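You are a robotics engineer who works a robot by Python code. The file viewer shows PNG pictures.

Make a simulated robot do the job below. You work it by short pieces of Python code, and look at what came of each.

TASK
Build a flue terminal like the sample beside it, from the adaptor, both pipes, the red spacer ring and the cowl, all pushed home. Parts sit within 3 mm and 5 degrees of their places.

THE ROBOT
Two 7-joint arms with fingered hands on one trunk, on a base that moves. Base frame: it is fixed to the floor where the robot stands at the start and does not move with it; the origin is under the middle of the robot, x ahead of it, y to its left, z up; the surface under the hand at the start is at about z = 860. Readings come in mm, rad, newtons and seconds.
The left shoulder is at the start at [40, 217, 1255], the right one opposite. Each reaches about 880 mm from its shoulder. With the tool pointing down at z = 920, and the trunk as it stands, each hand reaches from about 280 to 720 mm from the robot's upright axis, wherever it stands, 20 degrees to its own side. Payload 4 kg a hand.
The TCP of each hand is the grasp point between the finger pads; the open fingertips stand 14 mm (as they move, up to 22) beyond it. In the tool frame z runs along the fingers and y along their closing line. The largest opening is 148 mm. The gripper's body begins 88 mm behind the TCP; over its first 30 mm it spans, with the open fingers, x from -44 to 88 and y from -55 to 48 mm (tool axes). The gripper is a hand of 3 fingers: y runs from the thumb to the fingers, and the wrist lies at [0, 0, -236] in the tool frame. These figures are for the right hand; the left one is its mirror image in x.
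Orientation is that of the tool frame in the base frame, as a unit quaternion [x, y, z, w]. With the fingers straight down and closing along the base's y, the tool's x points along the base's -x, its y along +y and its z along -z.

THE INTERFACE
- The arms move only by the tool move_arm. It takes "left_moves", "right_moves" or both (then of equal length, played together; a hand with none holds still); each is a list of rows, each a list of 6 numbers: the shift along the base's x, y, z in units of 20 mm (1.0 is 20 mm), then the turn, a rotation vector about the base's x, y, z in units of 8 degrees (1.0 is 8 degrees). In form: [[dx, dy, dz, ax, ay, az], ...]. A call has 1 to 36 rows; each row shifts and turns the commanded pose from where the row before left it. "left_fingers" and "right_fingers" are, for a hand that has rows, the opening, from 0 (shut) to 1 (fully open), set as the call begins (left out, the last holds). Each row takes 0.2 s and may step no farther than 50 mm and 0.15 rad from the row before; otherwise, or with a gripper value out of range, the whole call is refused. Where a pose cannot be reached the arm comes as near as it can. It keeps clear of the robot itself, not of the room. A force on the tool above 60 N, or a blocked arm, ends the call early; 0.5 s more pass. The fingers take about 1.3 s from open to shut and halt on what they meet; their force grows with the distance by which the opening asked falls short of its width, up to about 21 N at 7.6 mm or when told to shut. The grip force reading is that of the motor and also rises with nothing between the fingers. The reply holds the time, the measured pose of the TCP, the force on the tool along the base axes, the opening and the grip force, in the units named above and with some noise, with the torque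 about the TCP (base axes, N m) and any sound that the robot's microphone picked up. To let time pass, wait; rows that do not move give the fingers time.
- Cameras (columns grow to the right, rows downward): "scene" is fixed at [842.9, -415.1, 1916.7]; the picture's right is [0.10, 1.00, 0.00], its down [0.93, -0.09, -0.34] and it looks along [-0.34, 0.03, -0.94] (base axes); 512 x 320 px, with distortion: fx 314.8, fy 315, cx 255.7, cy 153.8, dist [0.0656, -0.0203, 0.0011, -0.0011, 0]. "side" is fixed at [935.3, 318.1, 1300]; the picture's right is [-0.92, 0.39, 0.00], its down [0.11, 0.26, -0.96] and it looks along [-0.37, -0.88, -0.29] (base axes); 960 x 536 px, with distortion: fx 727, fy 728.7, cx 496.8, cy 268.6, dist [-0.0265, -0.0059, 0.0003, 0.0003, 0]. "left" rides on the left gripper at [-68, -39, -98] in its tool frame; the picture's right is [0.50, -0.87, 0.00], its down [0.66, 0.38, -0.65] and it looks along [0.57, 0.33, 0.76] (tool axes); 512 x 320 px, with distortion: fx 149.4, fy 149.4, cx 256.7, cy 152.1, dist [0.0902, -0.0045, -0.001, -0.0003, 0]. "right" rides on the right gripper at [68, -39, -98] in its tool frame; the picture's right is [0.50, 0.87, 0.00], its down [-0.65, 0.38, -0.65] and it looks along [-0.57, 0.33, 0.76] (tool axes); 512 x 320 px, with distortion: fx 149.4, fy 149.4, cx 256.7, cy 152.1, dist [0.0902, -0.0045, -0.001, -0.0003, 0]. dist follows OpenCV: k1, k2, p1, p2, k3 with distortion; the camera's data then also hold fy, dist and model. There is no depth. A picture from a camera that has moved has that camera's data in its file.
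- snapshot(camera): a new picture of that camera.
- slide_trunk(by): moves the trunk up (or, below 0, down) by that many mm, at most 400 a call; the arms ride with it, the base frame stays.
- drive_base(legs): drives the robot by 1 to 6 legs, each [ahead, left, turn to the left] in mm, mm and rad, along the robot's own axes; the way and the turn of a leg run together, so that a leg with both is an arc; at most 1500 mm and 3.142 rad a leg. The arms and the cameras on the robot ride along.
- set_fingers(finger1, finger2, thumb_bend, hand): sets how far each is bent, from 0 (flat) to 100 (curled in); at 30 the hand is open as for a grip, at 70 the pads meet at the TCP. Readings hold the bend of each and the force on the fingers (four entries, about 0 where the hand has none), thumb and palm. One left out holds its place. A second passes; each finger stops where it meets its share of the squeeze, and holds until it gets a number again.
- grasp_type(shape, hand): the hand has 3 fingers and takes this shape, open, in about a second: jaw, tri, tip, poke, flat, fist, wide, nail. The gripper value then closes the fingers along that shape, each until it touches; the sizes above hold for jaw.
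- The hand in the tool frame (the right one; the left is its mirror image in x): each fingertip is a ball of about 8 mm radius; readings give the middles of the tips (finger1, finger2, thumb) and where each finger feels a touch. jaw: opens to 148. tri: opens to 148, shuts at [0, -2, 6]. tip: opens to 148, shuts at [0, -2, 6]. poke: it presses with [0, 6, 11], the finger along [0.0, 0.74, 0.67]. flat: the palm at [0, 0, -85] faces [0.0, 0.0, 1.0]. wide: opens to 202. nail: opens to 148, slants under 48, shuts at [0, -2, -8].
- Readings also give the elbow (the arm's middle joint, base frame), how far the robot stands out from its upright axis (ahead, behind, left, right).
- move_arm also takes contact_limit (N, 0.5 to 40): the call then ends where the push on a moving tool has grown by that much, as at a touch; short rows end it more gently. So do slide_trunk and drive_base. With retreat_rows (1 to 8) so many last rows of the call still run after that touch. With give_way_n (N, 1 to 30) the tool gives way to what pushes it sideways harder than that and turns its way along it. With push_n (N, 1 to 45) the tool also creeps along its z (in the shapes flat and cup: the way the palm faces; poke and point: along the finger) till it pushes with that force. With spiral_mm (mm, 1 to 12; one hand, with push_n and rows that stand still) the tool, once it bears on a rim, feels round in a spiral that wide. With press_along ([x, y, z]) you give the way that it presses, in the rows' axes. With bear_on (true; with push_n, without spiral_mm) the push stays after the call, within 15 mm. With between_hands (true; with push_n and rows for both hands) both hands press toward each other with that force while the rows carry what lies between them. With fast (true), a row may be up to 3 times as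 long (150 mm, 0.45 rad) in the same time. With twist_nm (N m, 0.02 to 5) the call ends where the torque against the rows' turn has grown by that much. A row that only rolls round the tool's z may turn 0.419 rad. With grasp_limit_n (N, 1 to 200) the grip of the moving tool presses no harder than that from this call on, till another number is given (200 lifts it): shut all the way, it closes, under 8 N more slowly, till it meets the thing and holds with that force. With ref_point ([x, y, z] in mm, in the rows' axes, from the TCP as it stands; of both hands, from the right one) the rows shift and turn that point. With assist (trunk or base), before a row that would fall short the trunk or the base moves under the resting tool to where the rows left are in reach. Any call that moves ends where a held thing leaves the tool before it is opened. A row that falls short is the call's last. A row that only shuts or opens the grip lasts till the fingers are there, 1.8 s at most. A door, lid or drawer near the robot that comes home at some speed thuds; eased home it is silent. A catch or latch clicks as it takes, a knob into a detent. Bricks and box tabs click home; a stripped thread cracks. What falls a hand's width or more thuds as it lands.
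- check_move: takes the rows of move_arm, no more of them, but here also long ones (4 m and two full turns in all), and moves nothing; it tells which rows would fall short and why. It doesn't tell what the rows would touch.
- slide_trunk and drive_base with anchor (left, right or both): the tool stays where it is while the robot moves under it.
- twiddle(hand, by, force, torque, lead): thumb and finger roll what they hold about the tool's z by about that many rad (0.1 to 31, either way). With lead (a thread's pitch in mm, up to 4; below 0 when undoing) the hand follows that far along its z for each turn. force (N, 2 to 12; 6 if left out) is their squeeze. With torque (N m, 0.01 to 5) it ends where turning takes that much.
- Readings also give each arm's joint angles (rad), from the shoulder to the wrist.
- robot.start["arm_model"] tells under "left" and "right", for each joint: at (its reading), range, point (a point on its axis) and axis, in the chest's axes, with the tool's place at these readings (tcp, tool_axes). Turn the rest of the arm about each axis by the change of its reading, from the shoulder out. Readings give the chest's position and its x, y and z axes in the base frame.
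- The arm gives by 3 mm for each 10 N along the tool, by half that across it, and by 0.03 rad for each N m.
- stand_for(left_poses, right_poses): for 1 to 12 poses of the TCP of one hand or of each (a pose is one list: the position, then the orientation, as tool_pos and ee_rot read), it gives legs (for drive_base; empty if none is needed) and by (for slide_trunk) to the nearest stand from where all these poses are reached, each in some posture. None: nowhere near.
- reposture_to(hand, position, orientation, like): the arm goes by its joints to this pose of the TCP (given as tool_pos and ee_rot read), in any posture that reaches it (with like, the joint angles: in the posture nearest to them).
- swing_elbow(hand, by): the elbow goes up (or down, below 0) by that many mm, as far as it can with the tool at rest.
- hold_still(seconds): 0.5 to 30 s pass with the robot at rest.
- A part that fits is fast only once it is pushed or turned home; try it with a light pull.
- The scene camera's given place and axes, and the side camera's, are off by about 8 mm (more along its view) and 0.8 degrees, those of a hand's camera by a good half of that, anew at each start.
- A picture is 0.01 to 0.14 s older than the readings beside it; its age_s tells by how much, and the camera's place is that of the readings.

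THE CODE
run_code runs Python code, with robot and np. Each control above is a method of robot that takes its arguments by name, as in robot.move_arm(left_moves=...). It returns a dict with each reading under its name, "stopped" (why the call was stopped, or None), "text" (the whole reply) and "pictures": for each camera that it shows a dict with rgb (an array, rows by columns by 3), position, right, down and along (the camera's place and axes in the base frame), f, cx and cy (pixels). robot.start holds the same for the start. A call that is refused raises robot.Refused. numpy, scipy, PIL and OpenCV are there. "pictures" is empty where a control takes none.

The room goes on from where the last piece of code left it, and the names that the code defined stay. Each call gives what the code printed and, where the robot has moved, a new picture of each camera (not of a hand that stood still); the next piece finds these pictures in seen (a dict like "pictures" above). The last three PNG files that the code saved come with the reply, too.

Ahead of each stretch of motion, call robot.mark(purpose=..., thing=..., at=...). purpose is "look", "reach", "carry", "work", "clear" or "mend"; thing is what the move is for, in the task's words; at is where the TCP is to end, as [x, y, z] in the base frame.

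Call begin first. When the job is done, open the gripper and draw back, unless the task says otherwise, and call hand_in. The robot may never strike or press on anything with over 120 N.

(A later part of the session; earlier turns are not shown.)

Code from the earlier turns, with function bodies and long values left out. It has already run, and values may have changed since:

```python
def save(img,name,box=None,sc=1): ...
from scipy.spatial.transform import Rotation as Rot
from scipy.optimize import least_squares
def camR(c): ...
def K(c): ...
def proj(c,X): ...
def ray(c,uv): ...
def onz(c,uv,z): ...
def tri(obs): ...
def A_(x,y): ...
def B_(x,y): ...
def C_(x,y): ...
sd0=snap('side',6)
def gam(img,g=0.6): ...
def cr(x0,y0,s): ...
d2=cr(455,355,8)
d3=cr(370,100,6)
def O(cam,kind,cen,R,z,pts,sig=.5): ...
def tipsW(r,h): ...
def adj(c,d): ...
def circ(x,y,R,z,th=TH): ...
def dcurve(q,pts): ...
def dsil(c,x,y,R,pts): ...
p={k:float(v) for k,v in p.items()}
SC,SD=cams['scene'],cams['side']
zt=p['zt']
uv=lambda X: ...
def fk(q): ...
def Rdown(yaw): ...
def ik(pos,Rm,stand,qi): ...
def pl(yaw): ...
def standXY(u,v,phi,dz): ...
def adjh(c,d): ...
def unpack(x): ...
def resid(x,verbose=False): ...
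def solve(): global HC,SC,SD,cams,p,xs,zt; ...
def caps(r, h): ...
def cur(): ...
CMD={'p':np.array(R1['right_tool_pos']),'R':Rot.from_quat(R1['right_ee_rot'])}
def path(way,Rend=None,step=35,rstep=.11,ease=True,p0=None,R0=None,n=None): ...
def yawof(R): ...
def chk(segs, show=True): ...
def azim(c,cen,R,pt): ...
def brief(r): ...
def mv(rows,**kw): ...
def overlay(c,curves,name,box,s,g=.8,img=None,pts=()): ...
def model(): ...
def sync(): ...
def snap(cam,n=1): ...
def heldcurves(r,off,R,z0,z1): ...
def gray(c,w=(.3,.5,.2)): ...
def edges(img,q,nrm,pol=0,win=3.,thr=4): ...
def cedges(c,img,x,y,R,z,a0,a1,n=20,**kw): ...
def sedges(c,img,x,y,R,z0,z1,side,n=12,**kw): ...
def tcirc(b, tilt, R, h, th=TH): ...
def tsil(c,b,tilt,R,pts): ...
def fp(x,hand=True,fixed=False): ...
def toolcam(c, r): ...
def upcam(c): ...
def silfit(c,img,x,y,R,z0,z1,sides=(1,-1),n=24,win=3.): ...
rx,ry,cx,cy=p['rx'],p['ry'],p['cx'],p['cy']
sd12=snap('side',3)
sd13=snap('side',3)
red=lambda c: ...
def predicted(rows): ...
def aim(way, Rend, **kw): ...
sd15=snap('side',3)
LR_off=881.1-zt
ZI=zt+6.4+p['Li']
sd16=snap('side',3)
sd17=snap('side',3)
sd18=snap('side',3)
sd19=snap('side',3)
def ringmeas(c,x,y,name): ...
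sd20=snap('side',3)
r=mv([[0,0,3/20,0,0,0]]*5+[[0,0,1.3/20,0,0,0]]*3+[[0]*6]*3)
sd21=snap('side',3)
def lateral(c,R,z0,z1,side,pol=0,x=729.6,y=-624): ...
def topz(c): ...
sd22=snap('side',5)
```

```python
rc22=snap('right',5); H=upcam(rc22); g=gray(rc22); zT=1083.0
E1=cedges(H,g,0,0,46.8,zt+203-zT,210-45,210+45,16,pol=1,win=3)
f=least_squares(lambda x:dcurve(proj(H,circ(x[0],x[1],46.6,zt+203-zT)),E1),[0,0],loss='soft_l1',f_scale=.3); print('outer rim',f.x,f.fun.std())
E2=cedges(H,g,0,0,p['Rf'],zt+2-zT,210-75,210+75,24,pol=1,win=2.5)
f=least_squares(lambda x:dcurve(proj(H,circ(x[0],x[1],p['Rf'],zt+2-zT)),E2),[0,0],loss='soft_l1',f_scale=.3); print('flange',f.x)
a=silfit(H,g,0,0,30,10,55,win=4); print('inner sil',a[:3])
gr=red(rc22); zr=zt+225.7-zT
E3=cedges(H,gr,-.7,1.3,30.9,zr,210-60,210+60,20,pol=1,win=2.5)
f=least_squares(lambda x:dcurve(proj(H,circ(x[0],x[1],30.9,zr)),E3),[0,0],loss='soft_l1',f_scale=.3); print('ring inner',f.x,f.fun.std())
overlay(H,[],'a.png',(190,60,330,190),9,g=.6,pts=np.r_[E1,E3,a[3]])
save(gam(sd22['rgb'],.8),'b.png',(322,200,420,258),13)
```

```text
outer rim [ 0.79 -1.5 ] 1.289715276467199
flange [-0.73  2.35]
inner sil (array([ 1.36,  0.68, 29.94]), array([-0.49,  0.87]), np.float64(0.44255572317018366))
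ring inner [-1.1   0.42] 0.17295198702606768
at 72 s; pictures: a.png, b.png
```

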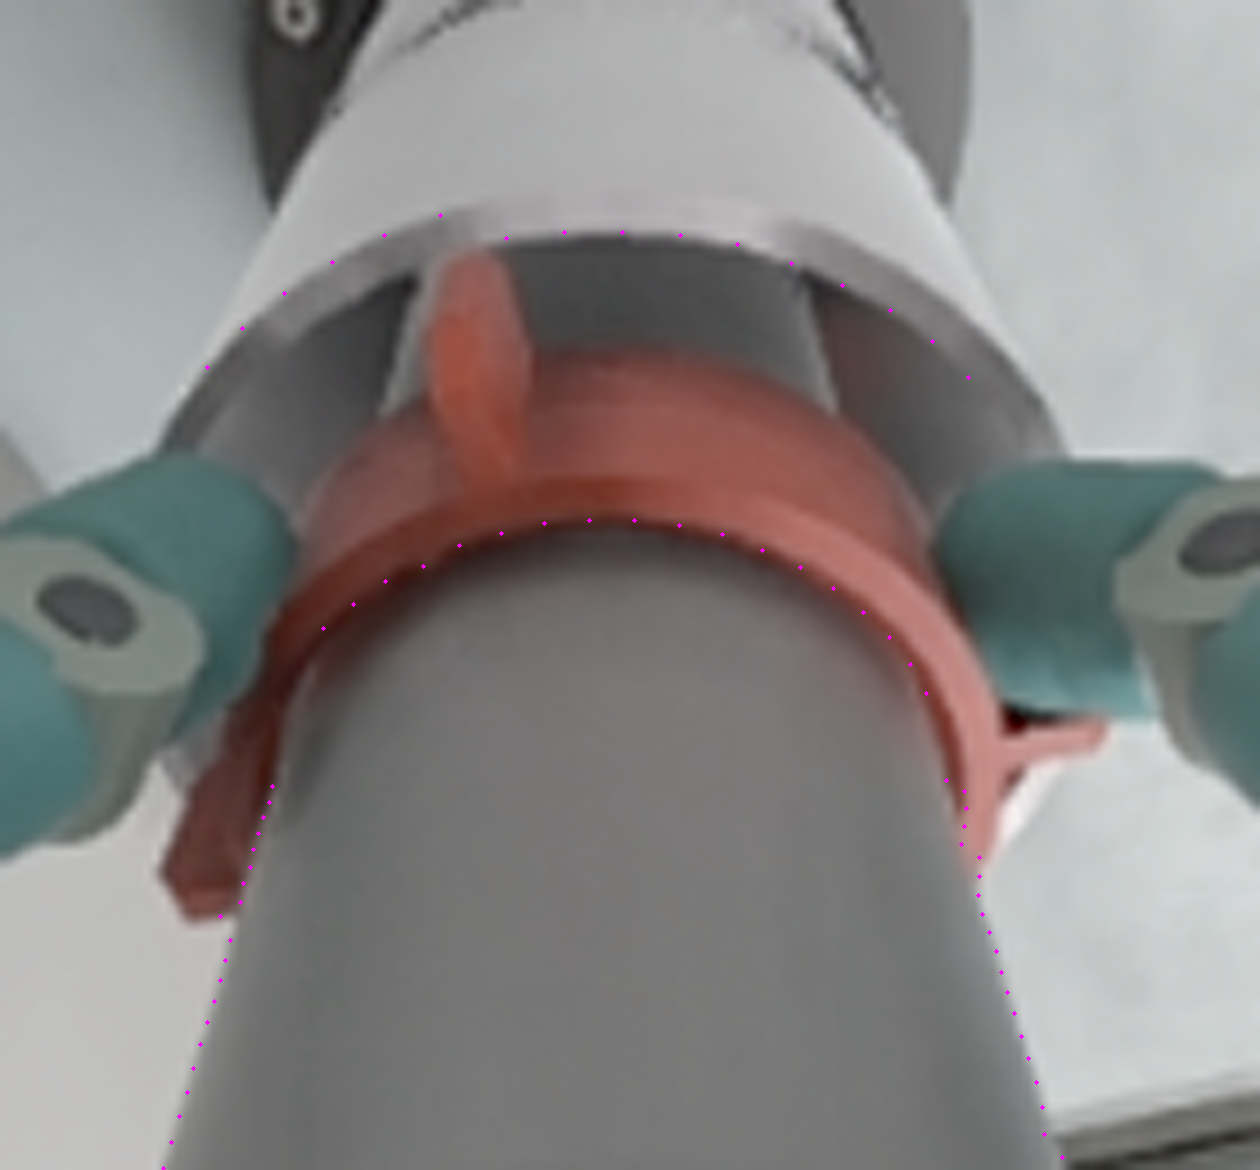

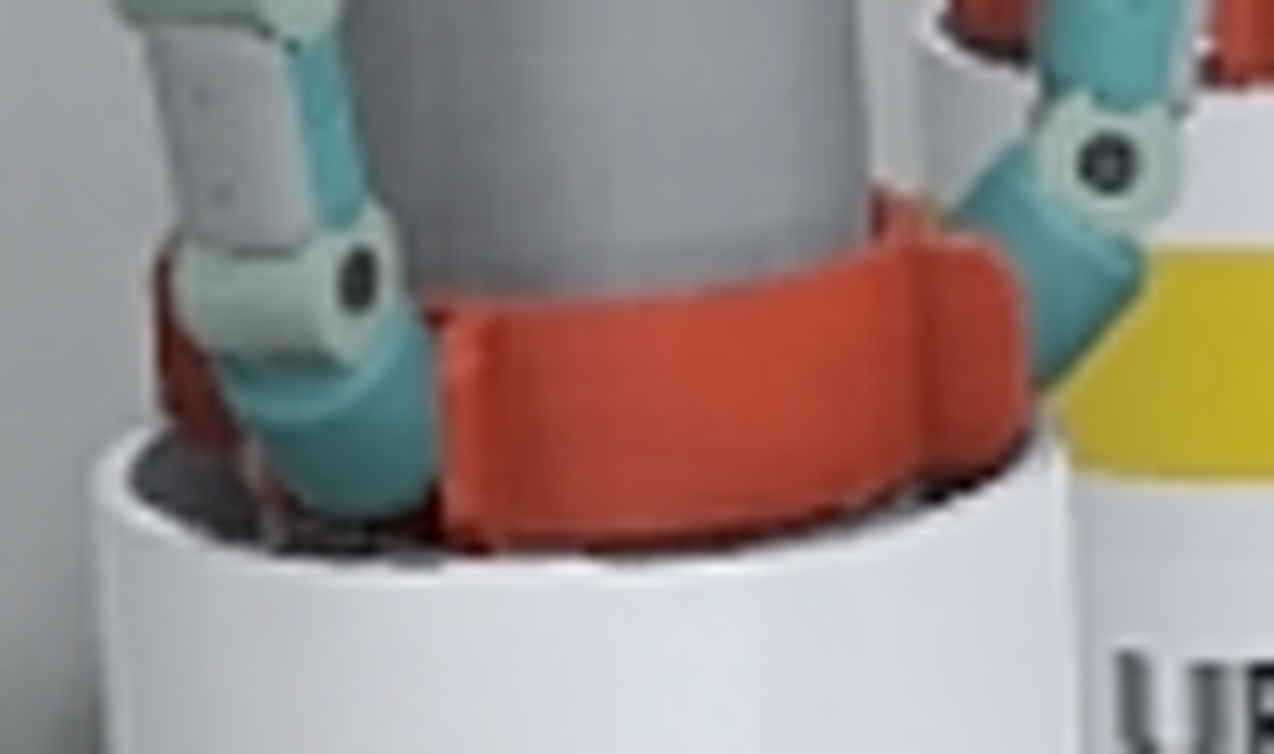

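```python
robot.mark(purpose='mend',thing='red spacer ring and grey inner pipe',at=[731.,-623.5,1080.])
r=mv([[.5/20,.75/20,-.8/20,0,0,0]]*2+[[0,0,-1.8/20,0,0,0]]*5+[[0]*6]*3,contact_limit=25); R23=r
sd23=snap('side',3); ringmeas(sd23,729.6,-624,'pressed'); c=sd23
print('inner R edge %.2f %.2f | outer L top %.2f  L low %.2f  R low %.2f | inner top z %.2f'%(lateral(c,30,zt+262,zt+280,1),lateral(c,30,zt+235,zt+255,1),lateral(c,50,zt+160,zt+195,-1),lateral(c,50,zt+55,zt+100,-1),lateral(c,50,zt+55,zt+100,1),topz(c)))
save(gam(sd23['rgb'],.8),'b.png',(322,200,420,258),13)
```

```text
stopped None | t 74.1 pos [730.9, -623.8, 1079.0] yaw 15.5 ztilt(mrad) [ 8.7 -4.9] F [-0.2, 0.3, 14.2] M [-0.05, 0.05, -0.04] gap 64.9 gripF 21.5
   q [0.19, 1.983, -0.86, 1.435, -1.346, 1.218, 1.023] elbow [479.6, -613.3, 1439.9] chest [148.9, -157.6, 1315.4] ff [22.0, 19.7, 0.1, 0.0, 20.6, 0.1] tips [[34.5, 20.4, 4.3], [-33.9, 19.6, 5.0], [-0.1, -40.0, 5.2]]
   >> right_mean force: [-0.53, 0.18, 13.28]
   >> right_touch: [[29.9, 17.5, 5.5], [-28.7, 18.3, 4.7], [1.0, -35.0, 5.4]]
   >> right joints allow a turn about the tool's z of: [3.316, -4.014]
   >> heard: snap
pressed ring top 222.86 rim 203.01 diff 19.85
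inner R edge 0.07 0.00 | outer L top 0.13  L low 0.13  R low 0.20 | inner top z 284.95
at 74 s; pictures: scene, right, side, b.png
```

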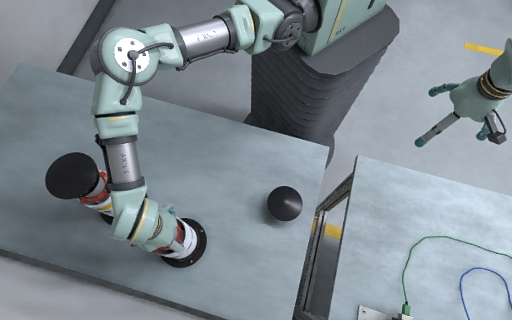

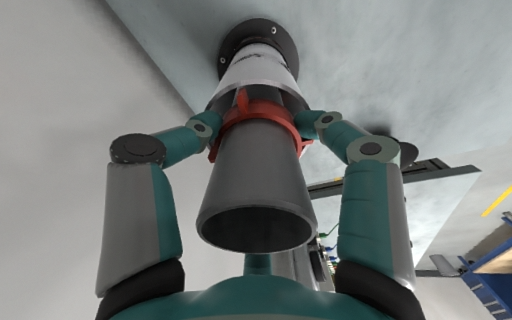

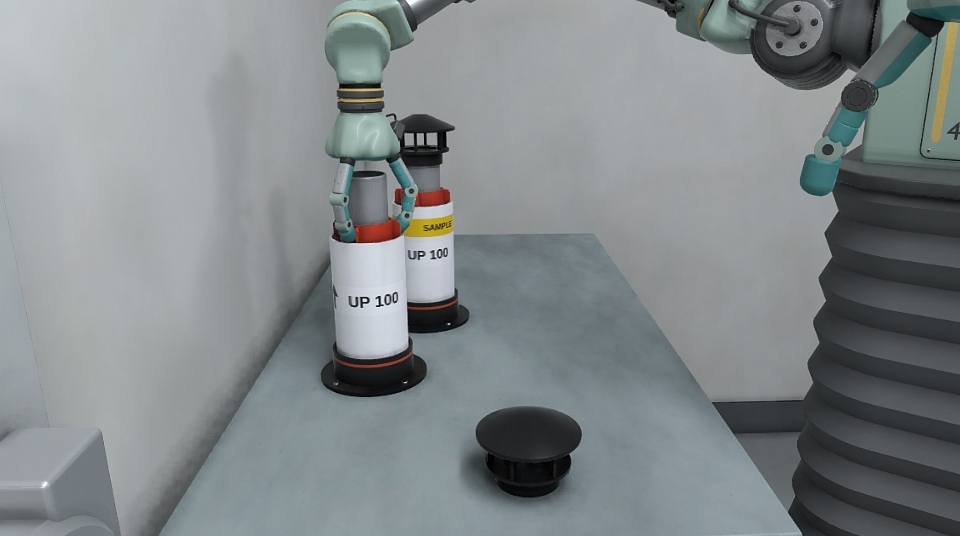

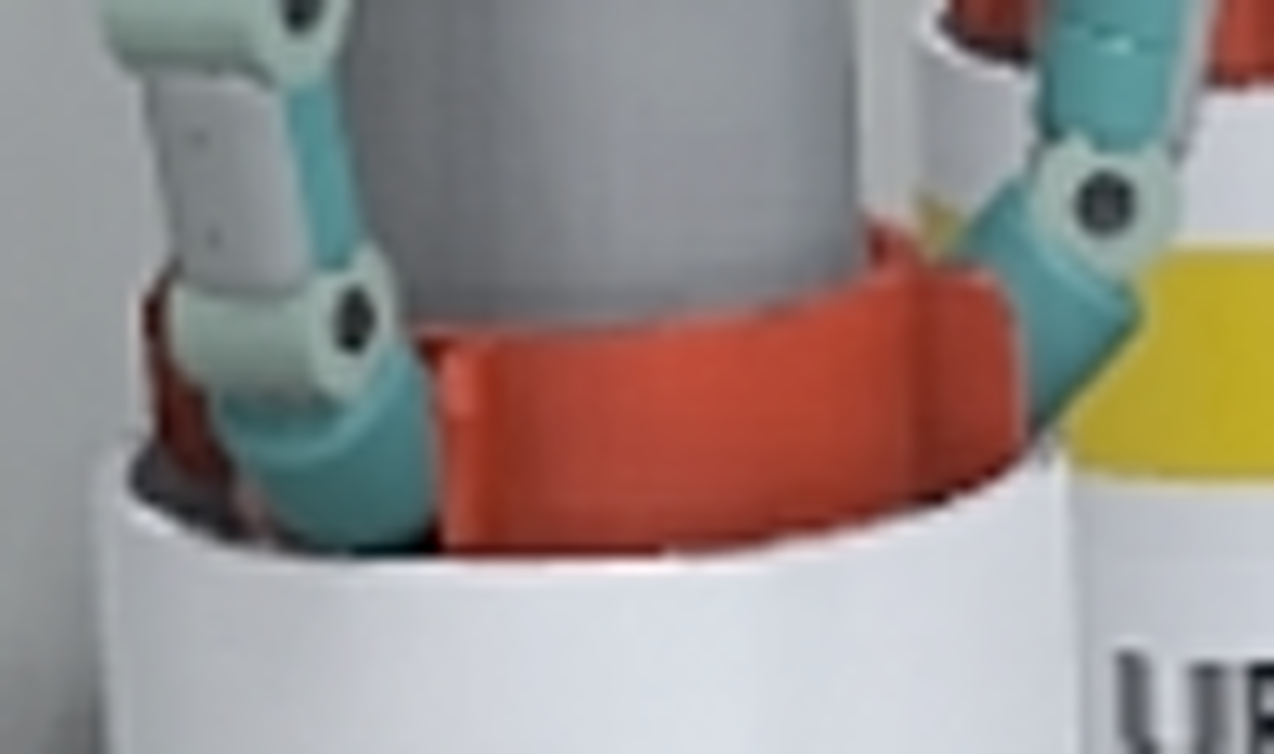

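```python
robot.mark(purpose='clear',thing='red spacer ring',at=[730.5,-623.8,1175.])
r=mv([[0,0,2.1/20,0,0,0]]*3)
r=mv([[0]*6],right_fingers=0.72); R24=r
sd24=snap('side',3); ringmeas(sd24,729.6,-624,'released'); c=sd24
print('inner R edge %.2f %.2f | outer L top %.2f  L low %.2f  R low %.2f | inner top z %.2f'%(lateral(c,30,zt+262,zt+280,1),lateral(c,30,zt+235,zt+255,1),lateral(c,50,zt+160,zt+195,-1),lateral(c,50,zt+55,zt+100,-1),lateral(c,50,zt+55,zt+100,1),topz(c)))
# cowl posts, sample and free
def postaz(cen,R,pts): return [round(azim(SD,np.array(cen),R,q)[0],1) for q in pts]
print('sample posts',postaz([p['sx'],p['sy']],42,d3((274,250),(415,250))),'free',postaz([cx,cy],42,d2((457,930),(796,910))))
save(gam(sd0['rgb'],.6),'a.png',(378,105,462,175),14)
```

```text
stopped None | t 75.0 pos [730.8, -623.7, 1079.5] yaw 15.6 ztilt(mrad) [ 4.2 -1.4] F [1.0, -0.1, 4.5] M [-0.05, 0.01, -0.06] gap 64.9 gripF 21.2
   q [0.194, 1.988, -0.864, 1.443, -1.342, 1.218, 1.025] elbow [475.3, -613.2, 1441.2] chest [149.4, -158.9, 1314.2] ff [20.6, 19.7, 0.1, 0.0, 21.3, 0.0] tips [[34.5, 20.4, 4.3], [-33.9, 19.6, 5.0], [-0.1, -40.0, 5.2]]
   >> right_touch: [[30.1, 17.0, 5.1], [-29.9, 17.9, 5.4], [0.5, -35.3, 5.4]]
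   >> right joints allow a turn about the tool's z of: [3.316, -4.014]
stopped None | t 76.9 pos [731.2, -624.5, 1079.4] yaw 15.6 ztilt(mrad) [4.  0.5] F [0.2, 0.2, -0.6] M [-0.01, -0.01, -0.01] gap 102.9 gripF 0.0
   q [0.195, 1.99, -0.864, 1.443, -1.34, 1.222, 1.021] elbow [477.3, -610.3, 1447.9] chest [151.2, -159.3, 1315.3] ff [0.0, 0.1, 0.1, 0.0, 0.0, 0.1] tips [[53.3, 30.1, 5.9], [-50.4, 29.6, 6.4], [0.0, -61.1, 5.9]]
   >> right_mean force: [0.01, 0.08, 0.54]
   >> right joints allow a turn about the tool's z of: [2.094, -4.014]
released ring top 222.95 rim 202.97 diff 19.98
inner R edge 0.00 0.00 | outer L top 0.00  L low 0.13  R low 0.20 | inner top z 284.95
sample posts [np.float64(62.0), np.float64(116.2)] free [np.float64(41.4), np.float64(103.9)]
at 77 s; pictures: scene, right, side, a.png
```

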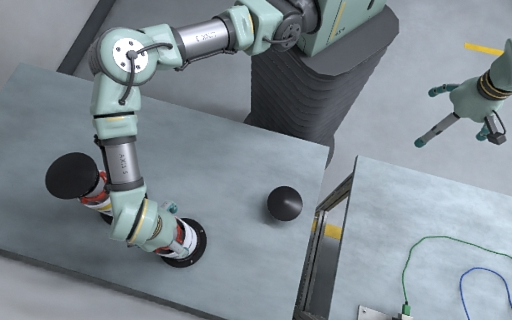

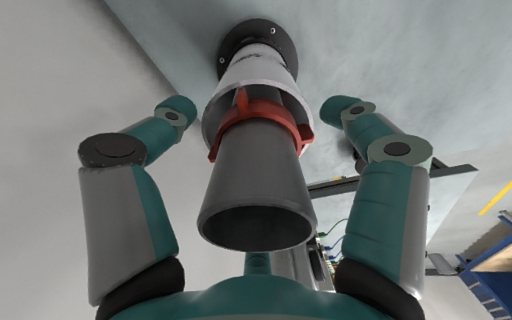

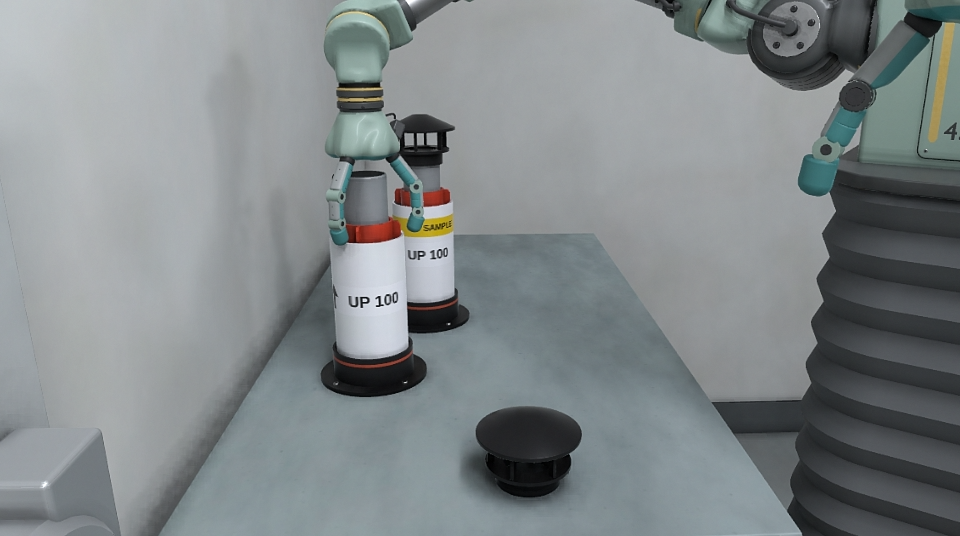

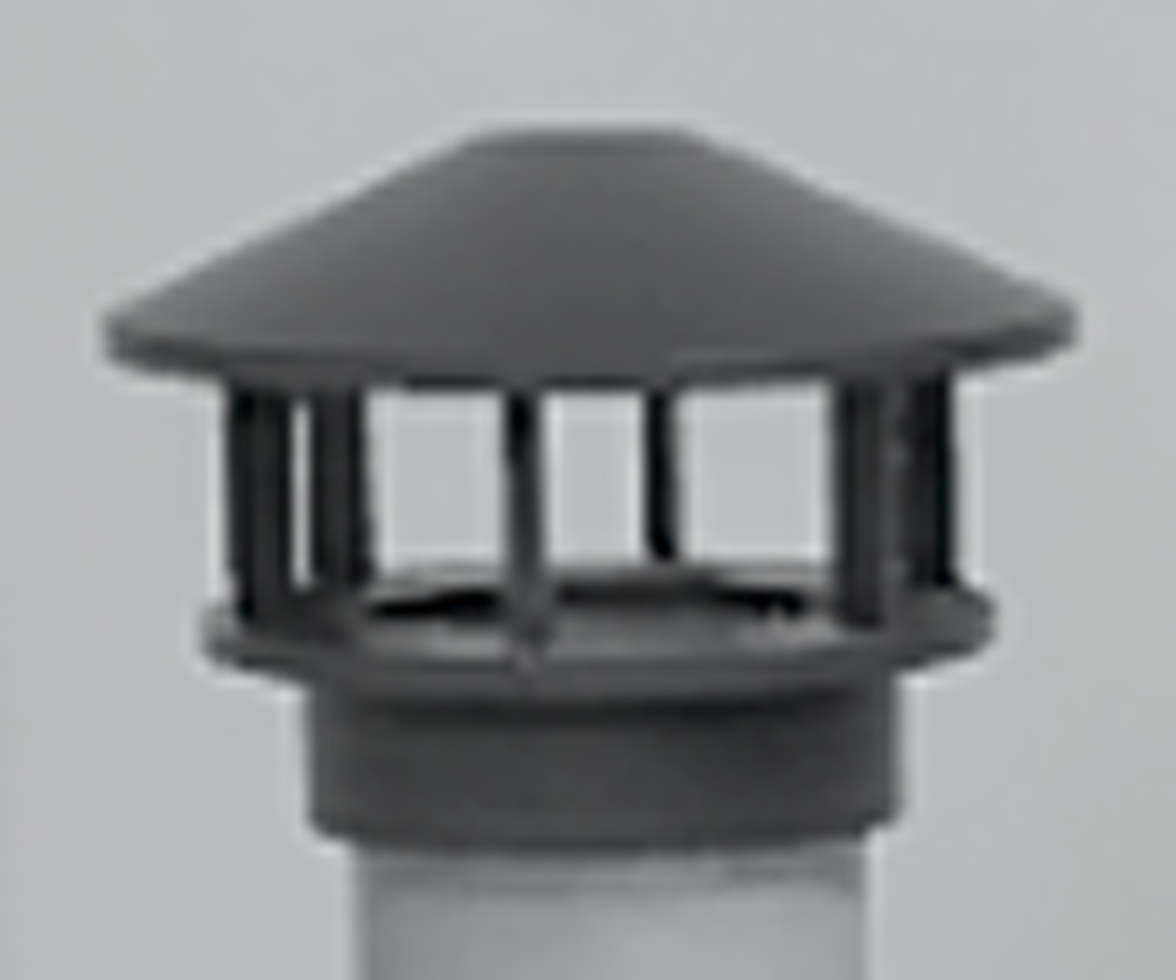

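```python
CMD['p']=np.array([730.8,-624.,1079.4]); CMD['R']=Rot.from_rotvec([0,.003,0])*Rot.from_quat(R24['right_ee_rot']); print(CMD['R'].as_matrix()[:2,2]*1000)
way=[[730.8,-624,1145],[724,-596,1180],[690,-470,1150],[652,-330,1040],[cx+.7,cy+1.5,972]]
rows=aim(way,Rdown(25),step=36)
print(robot.check_move(right_moves=rows+[[0,0,-2.6,0,0,0]])['text'])
robot.mark(purpose='reach',thing='cowl',at=[cx,cy,zt+59.8])
r=mv(rows,right_fingers=0.96); R25=r
rc25=snap('right',3); H=upcam(rc25); sd25=snap('side',3); sc25=snap('scene',3); zh=zt+55.5-r['right_tool_pos'][2]
overlay(H,[circ(0,0,56,zh)],'a.png',(170,40,350,190),7)
save(gam(sd25['rgb'],.8),'b.png',(310,100,480,410),4)
```

```text
[0.96 0.54]
offset [ 0.72  1.83 -0.93] every row is in reach
every row is in reach
right fingertips at the last pose, as now bent (base frame): [[582.0, -290.0, 914.0], [677.0, -246.0, 914.0], [668.0, -350.0, 914.0]]
stopped None | t 80.8 pos [640.1, -293.9, 973.4] yaw 24.8 ztilt(mrad) [1.1 4.3] F [-0.2, 0.4, 0.5] M [0.0, 0.01, -0.01] gap 141.7 gripF 0.1
   q [-0.881, 2.18, 0.157, 2.194, -1.95, 0.812, 2.527] elbow [606.6, -471.9, 1427.3] chest [150.9, -158.4, 1315.8] ff [0.1, 0.0, 0.0, 0.0, 0.0, 0.0] tips [[69.0, 38.6, 6.2], [-69.7, 38.6, 6.1], [0.6, -80.4, 6.0]]
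   >> right joints allow a turn about the tool's z of: [0.698, -5.76]
at 81 s; pictures: scene, right, side, a.png, b.png
```

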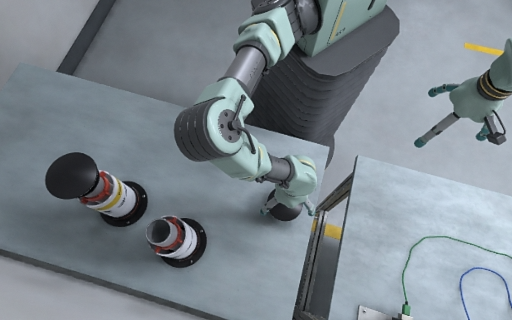

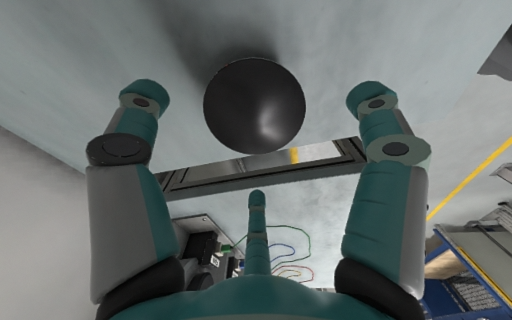

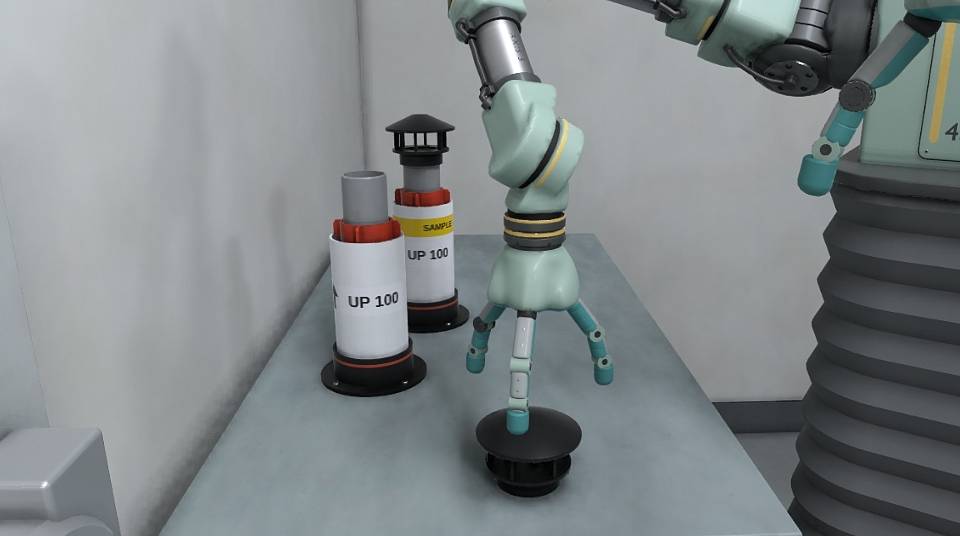

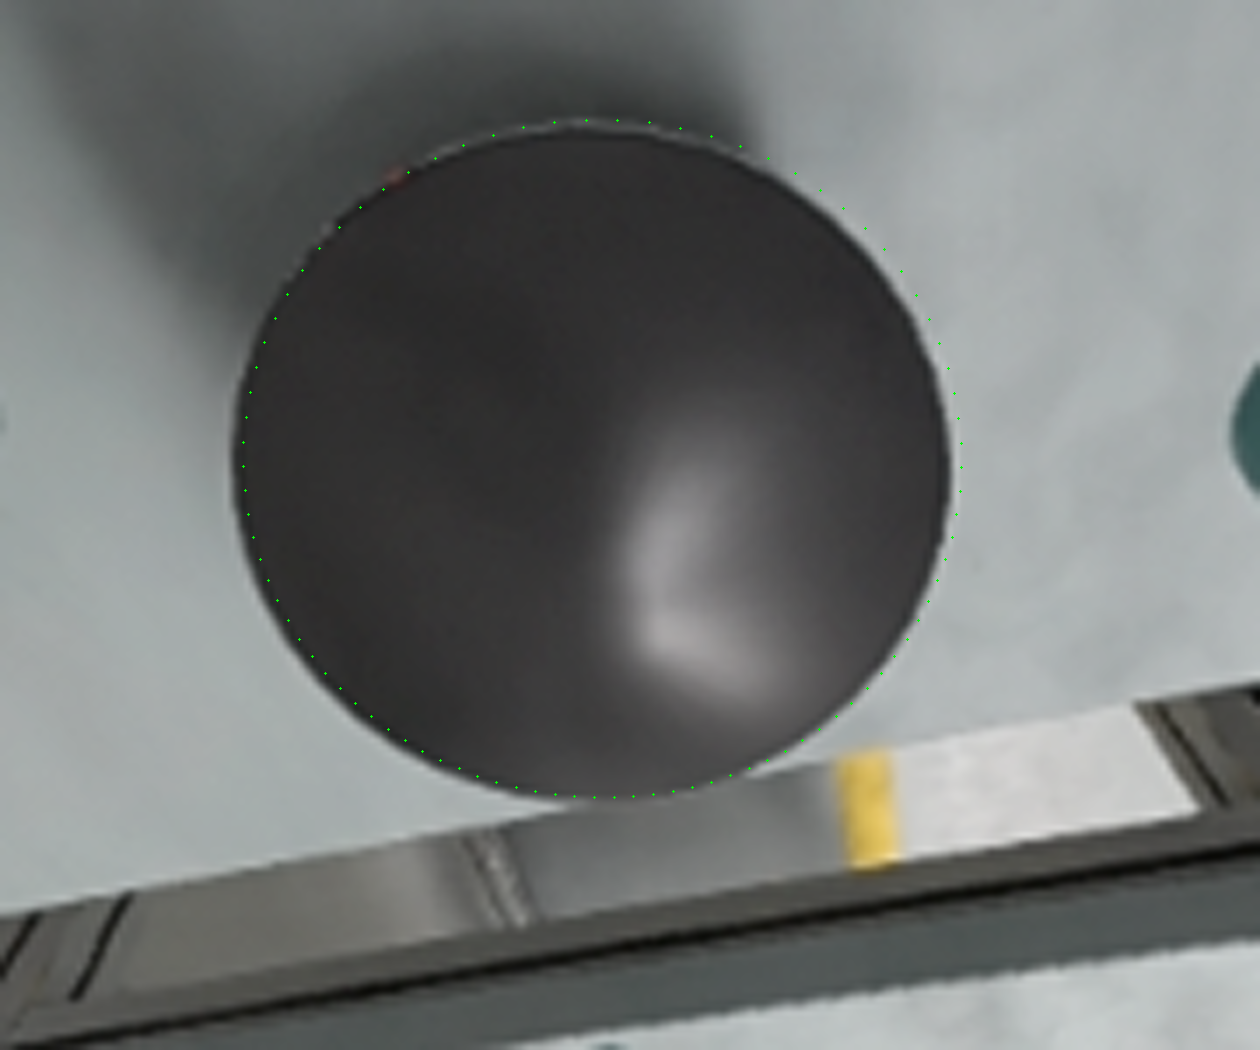

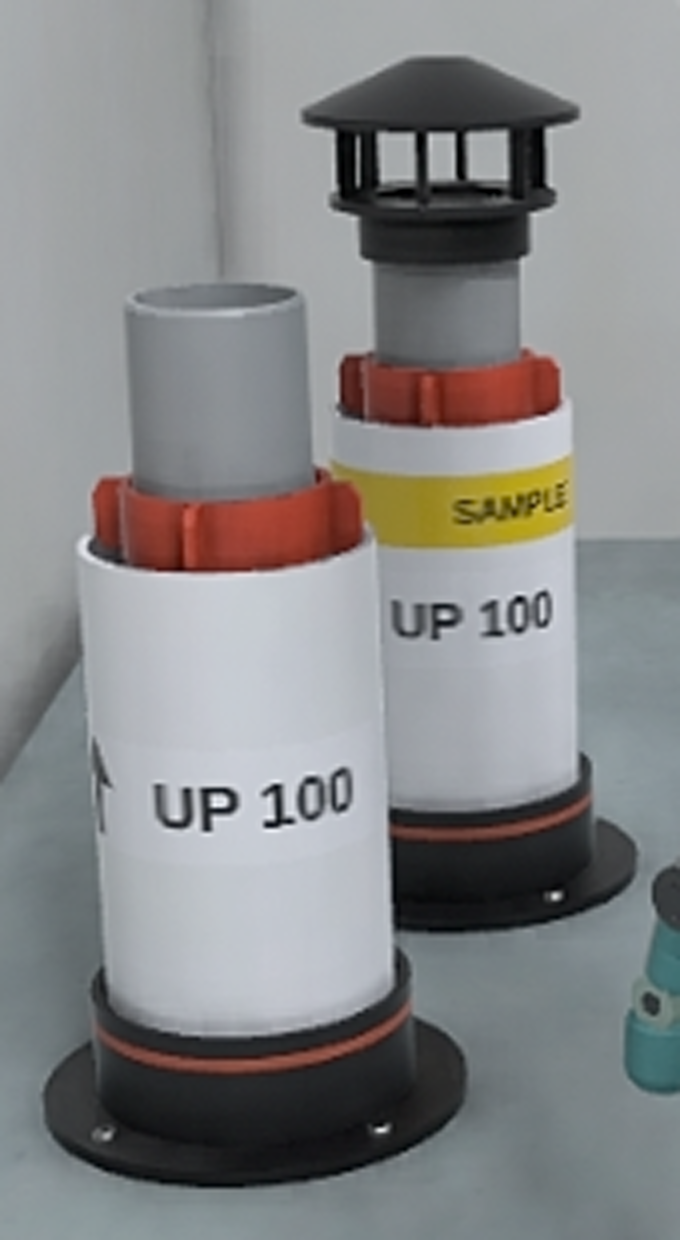

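```python
g=gray(rc25)
E=cedges(H,g,1,-1.3,56,zh,-100,160,30,pol=1,win=2.5)
f=least_squares(lambda x:np.r_[dcurve(proj(H,circ(x[0],x[1],x[3],x[2])),E),(x[3]-56)*3,(x[2]-zh)*.5],[1,-1,zh,56],loss='soft_l1',f_scale=.3); print(f.x,zh,f.fun.std())
d=Rot.from_euler('z',25,degrees=True).apply([f.x[0]+.6,f.x[1]-.6,0]); print(d)
sync(); CMD['R']=Rot.from_rotvec([-.0015,0,0])*CMD['R']; print(CMD['R'].as_matrix()[:2,2]*1000)
tg=CMD['p']+d; tg[2]=zt+59.8-.3
r=mv(path([tg],Rdown(25),step=20),right_fingers=0.9); R26=r
rc26=snap('right',3); H=upcam(rc26); sd26=snap('side',3); zh=zt+55.5-r['right_tool_pos'][2]
overlay(H,[circ(0,0,56,zh)],'a.png',(150,50,370,220),6)
overlay(dict(SD,rgb=sd26['rgb']),[circ(cx,cy,56,zt+55)],'b.png',(440,340,630,510),6,pts=proj(SD,tipsW(r,'right')))
```

```text
[  1.52  -1.14 -56.67  56.04] -57.3352141878089 0.17800958698954436
[ 2.66 -0.68  0.  ]
[1.09 2.83]
stopped None | t 82.4 pos [645.3, -295.9, 917.0] yaw 25.3 ztilt(mrad) [-2.  -0.4] F [0.7, 0.3, 0.7] M [0.04, -0.01, -0.01] gap 131.3 gripF 0.0
   q [-1.107, 2.182, 0.243, 2.096, -2.053, 0.738, 2.608] elbow [625.4, -455.5, 1383.4] chest [150.9, -158.2, 1315.8] ff [0.0, 0.0, 0.1, 0.1, 0.1, 0.0] tips [[64.6, 36.5, 6.3], [-64.5, 38.6, 6.3], [0.5, -74.4, 5.9]]
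   >> right joints allow a turn about the tool's z of: [0.349, -6.283]
at 82 s; pictures: scene, right, side, a.png, b.png
```

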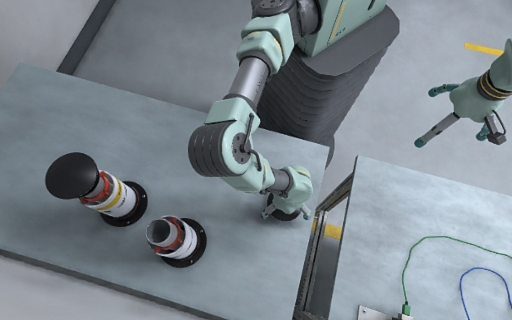

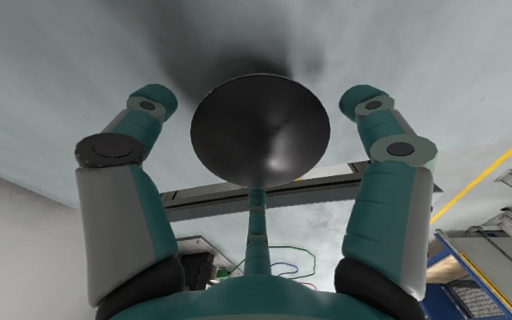

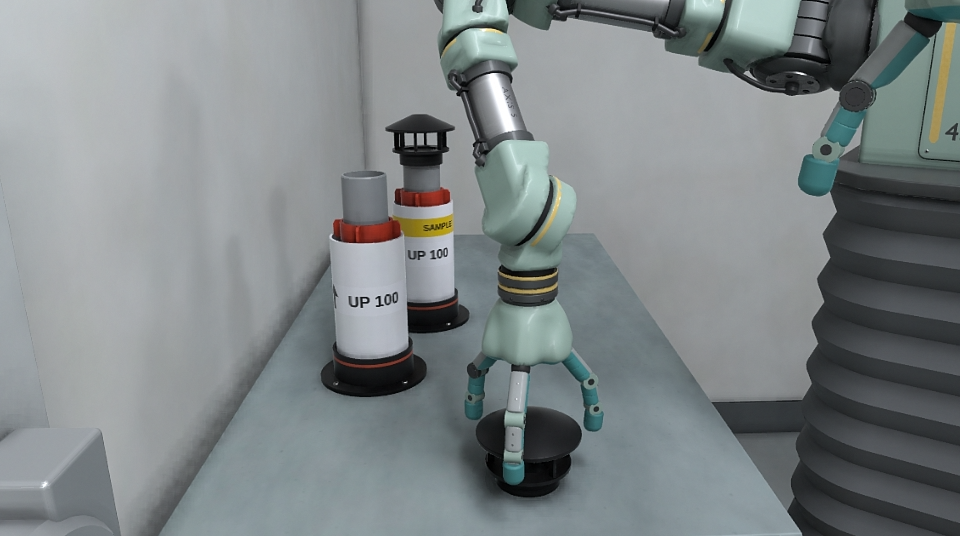

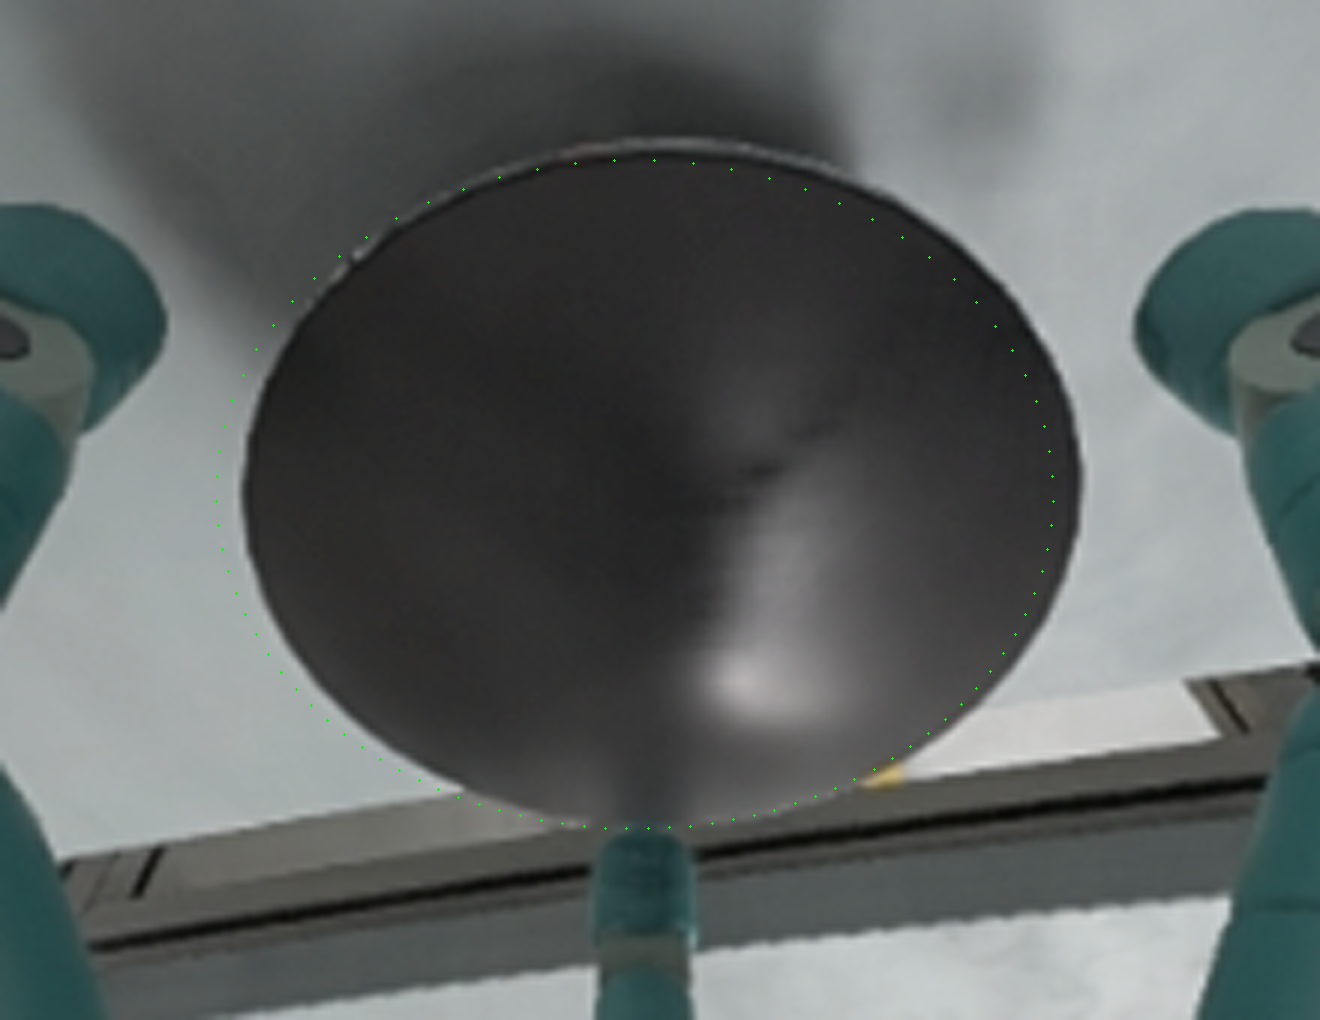

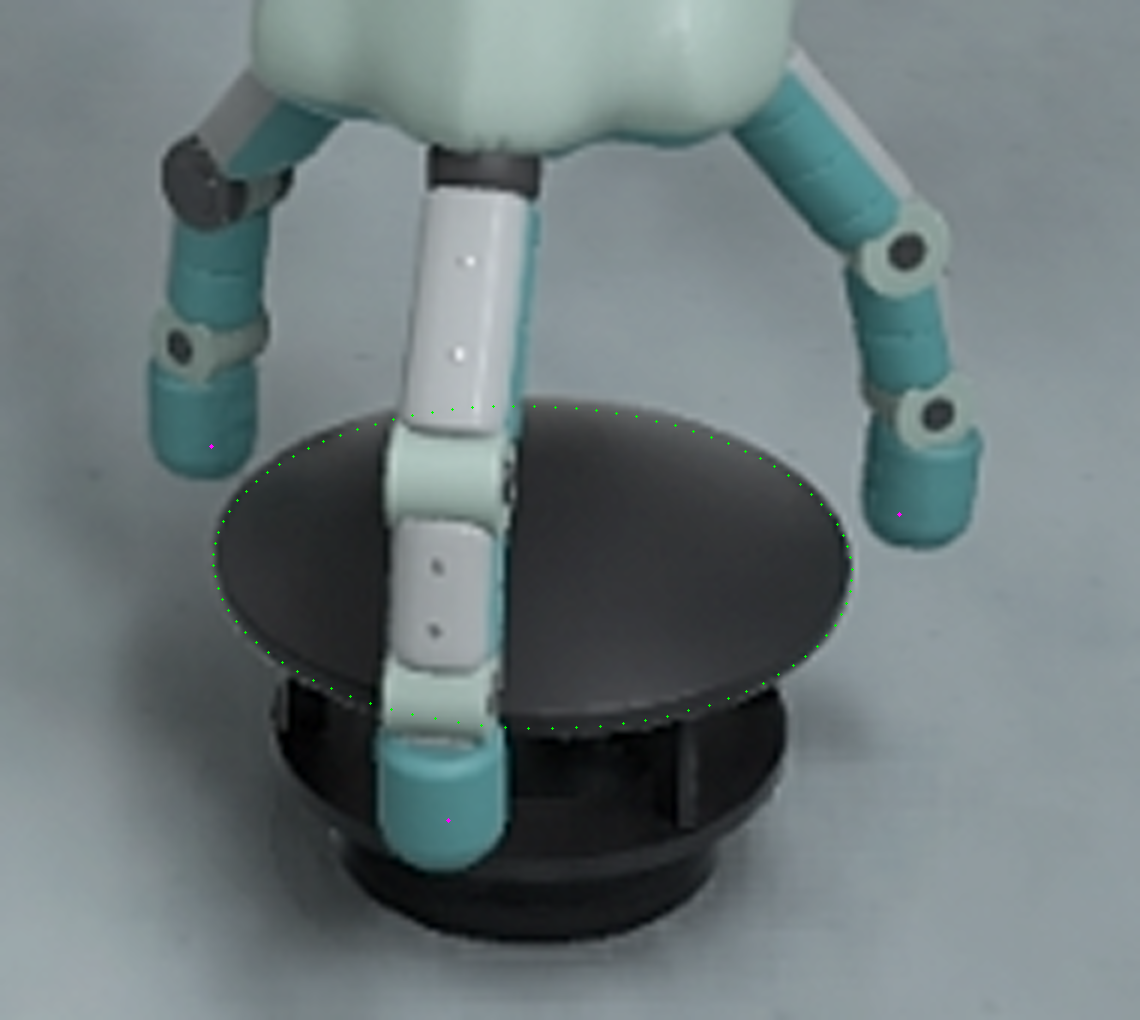

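```python
g=gray(rc26); x=[-3,2.5,zh-1,56]
for w in (3.5,2):
    E=np.r_[cedges(H,g,x[0],x[1],56,x[2],-100,-5,12,pol=1,win=w),cedges(H,g,x[0],x[1],56,x[2],85,170,12,pol=1,win=w)]
    f=least_squares(lambda x:np.r_[dcurve(proj(H,circ(x[0],x[1],x[3],x[2])),E),(x[3]-56)*3,(x[2]-zh)*.3],x,loss='soft_l1',f_scale=.3); x=f.x; print(f.x,zh,f.fun.std())
d=Rot.from_euler('z',25,degrees=True).apply([x[0]+.6,x[1]-.7,0]); d[2]=np.clip((x[2]*.5+zh*.5)+4.0,-1,3); print(d)
r=mv([list(d/40)+[0,0,0]]*2,right_fingers=0.85)
r=mv([[0]*6],right_fingers=0.0); R27=r
rc27=snap('right',3); H=upcam(rc27); sd27=snap('side',3)
overlay(H,[circ(0,0,56,-4)],'a.png',(150,50,370,220),6)
overlay(dict(SD,rgb=sd27['rgb']),[circ(cx,cy,56,zt+55)],'b.png',(440,340,630,510),6,pts=proj(SD,tipsW(r,'right')))
```

```text
[-2.3   2.48 -1.03 56.  ] -0.9352141878089242 0.09575875624650043
[-2.3   2.52 -1.06 56.  ] -0.9352141878089242 0.11722975300635438
[-2.31  0.93  3.  ]
stopped None | t 83.3 pos [643.4, -293.4, 921.2] yaw 25.3 ztilt(mrad) [-2.  -0.4] F [0.0, 0.6, -0.2] M [0.03, -0.04, 0.01] gap 122.1 gripF 0.1
   q [-1.098, 2.182, 0.243, 2.112, -2.063, 0.749, 2.618] elbow [626.2, -457.3, 1386.4] chest [150.8, -158.2, 1315.8] ff [0.0, 0.0, 0.1, 0.0, 0.0, 0.0] tips [[59.8, 34.0, 7.1], [-60.3, 33.8, 7.1], [-0.5, -70.1, 6.5]]
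   >> right joints allow a turn about the tool's z of: [0.349, -6.283]
stopped None | t 85.1 pos [643.3, -293.6, 921.0] yaw 25.3 ztilt(mrad) [-0.4  2. ] F [0.7, 0.6, 0.8] M [-0.01, -0.03, 0.0] gap 103.7 gripF 21.1
   q [-1.098, 2.182, 0.243, 2.11, -2.063, 0.749, 2.618] elbow [626.2, -457.3, 1386.4] chest [150.9, -158.3, 1315.8] ff [19.1, 18.9, 0.1, 0.0, 18.3, 0.0] tips [[52.2, 30.0, 6.6], [-50.9, 29.0, 5.8], [-0.2, -62.7, 5.5]]
   >> right_mean force: [-0.01, 0.02, -0.09]
   >> right_touch: [[46.7, 28.7, 6.0], [-46.6, 28.2, 6.3], [-0.2, -56.5, 5.1]]
   >> right joints allow a turn about the tool's z of: [0.349, -6.283]
at 85 s; pictures: scene, right, side, a.png, b.png
```

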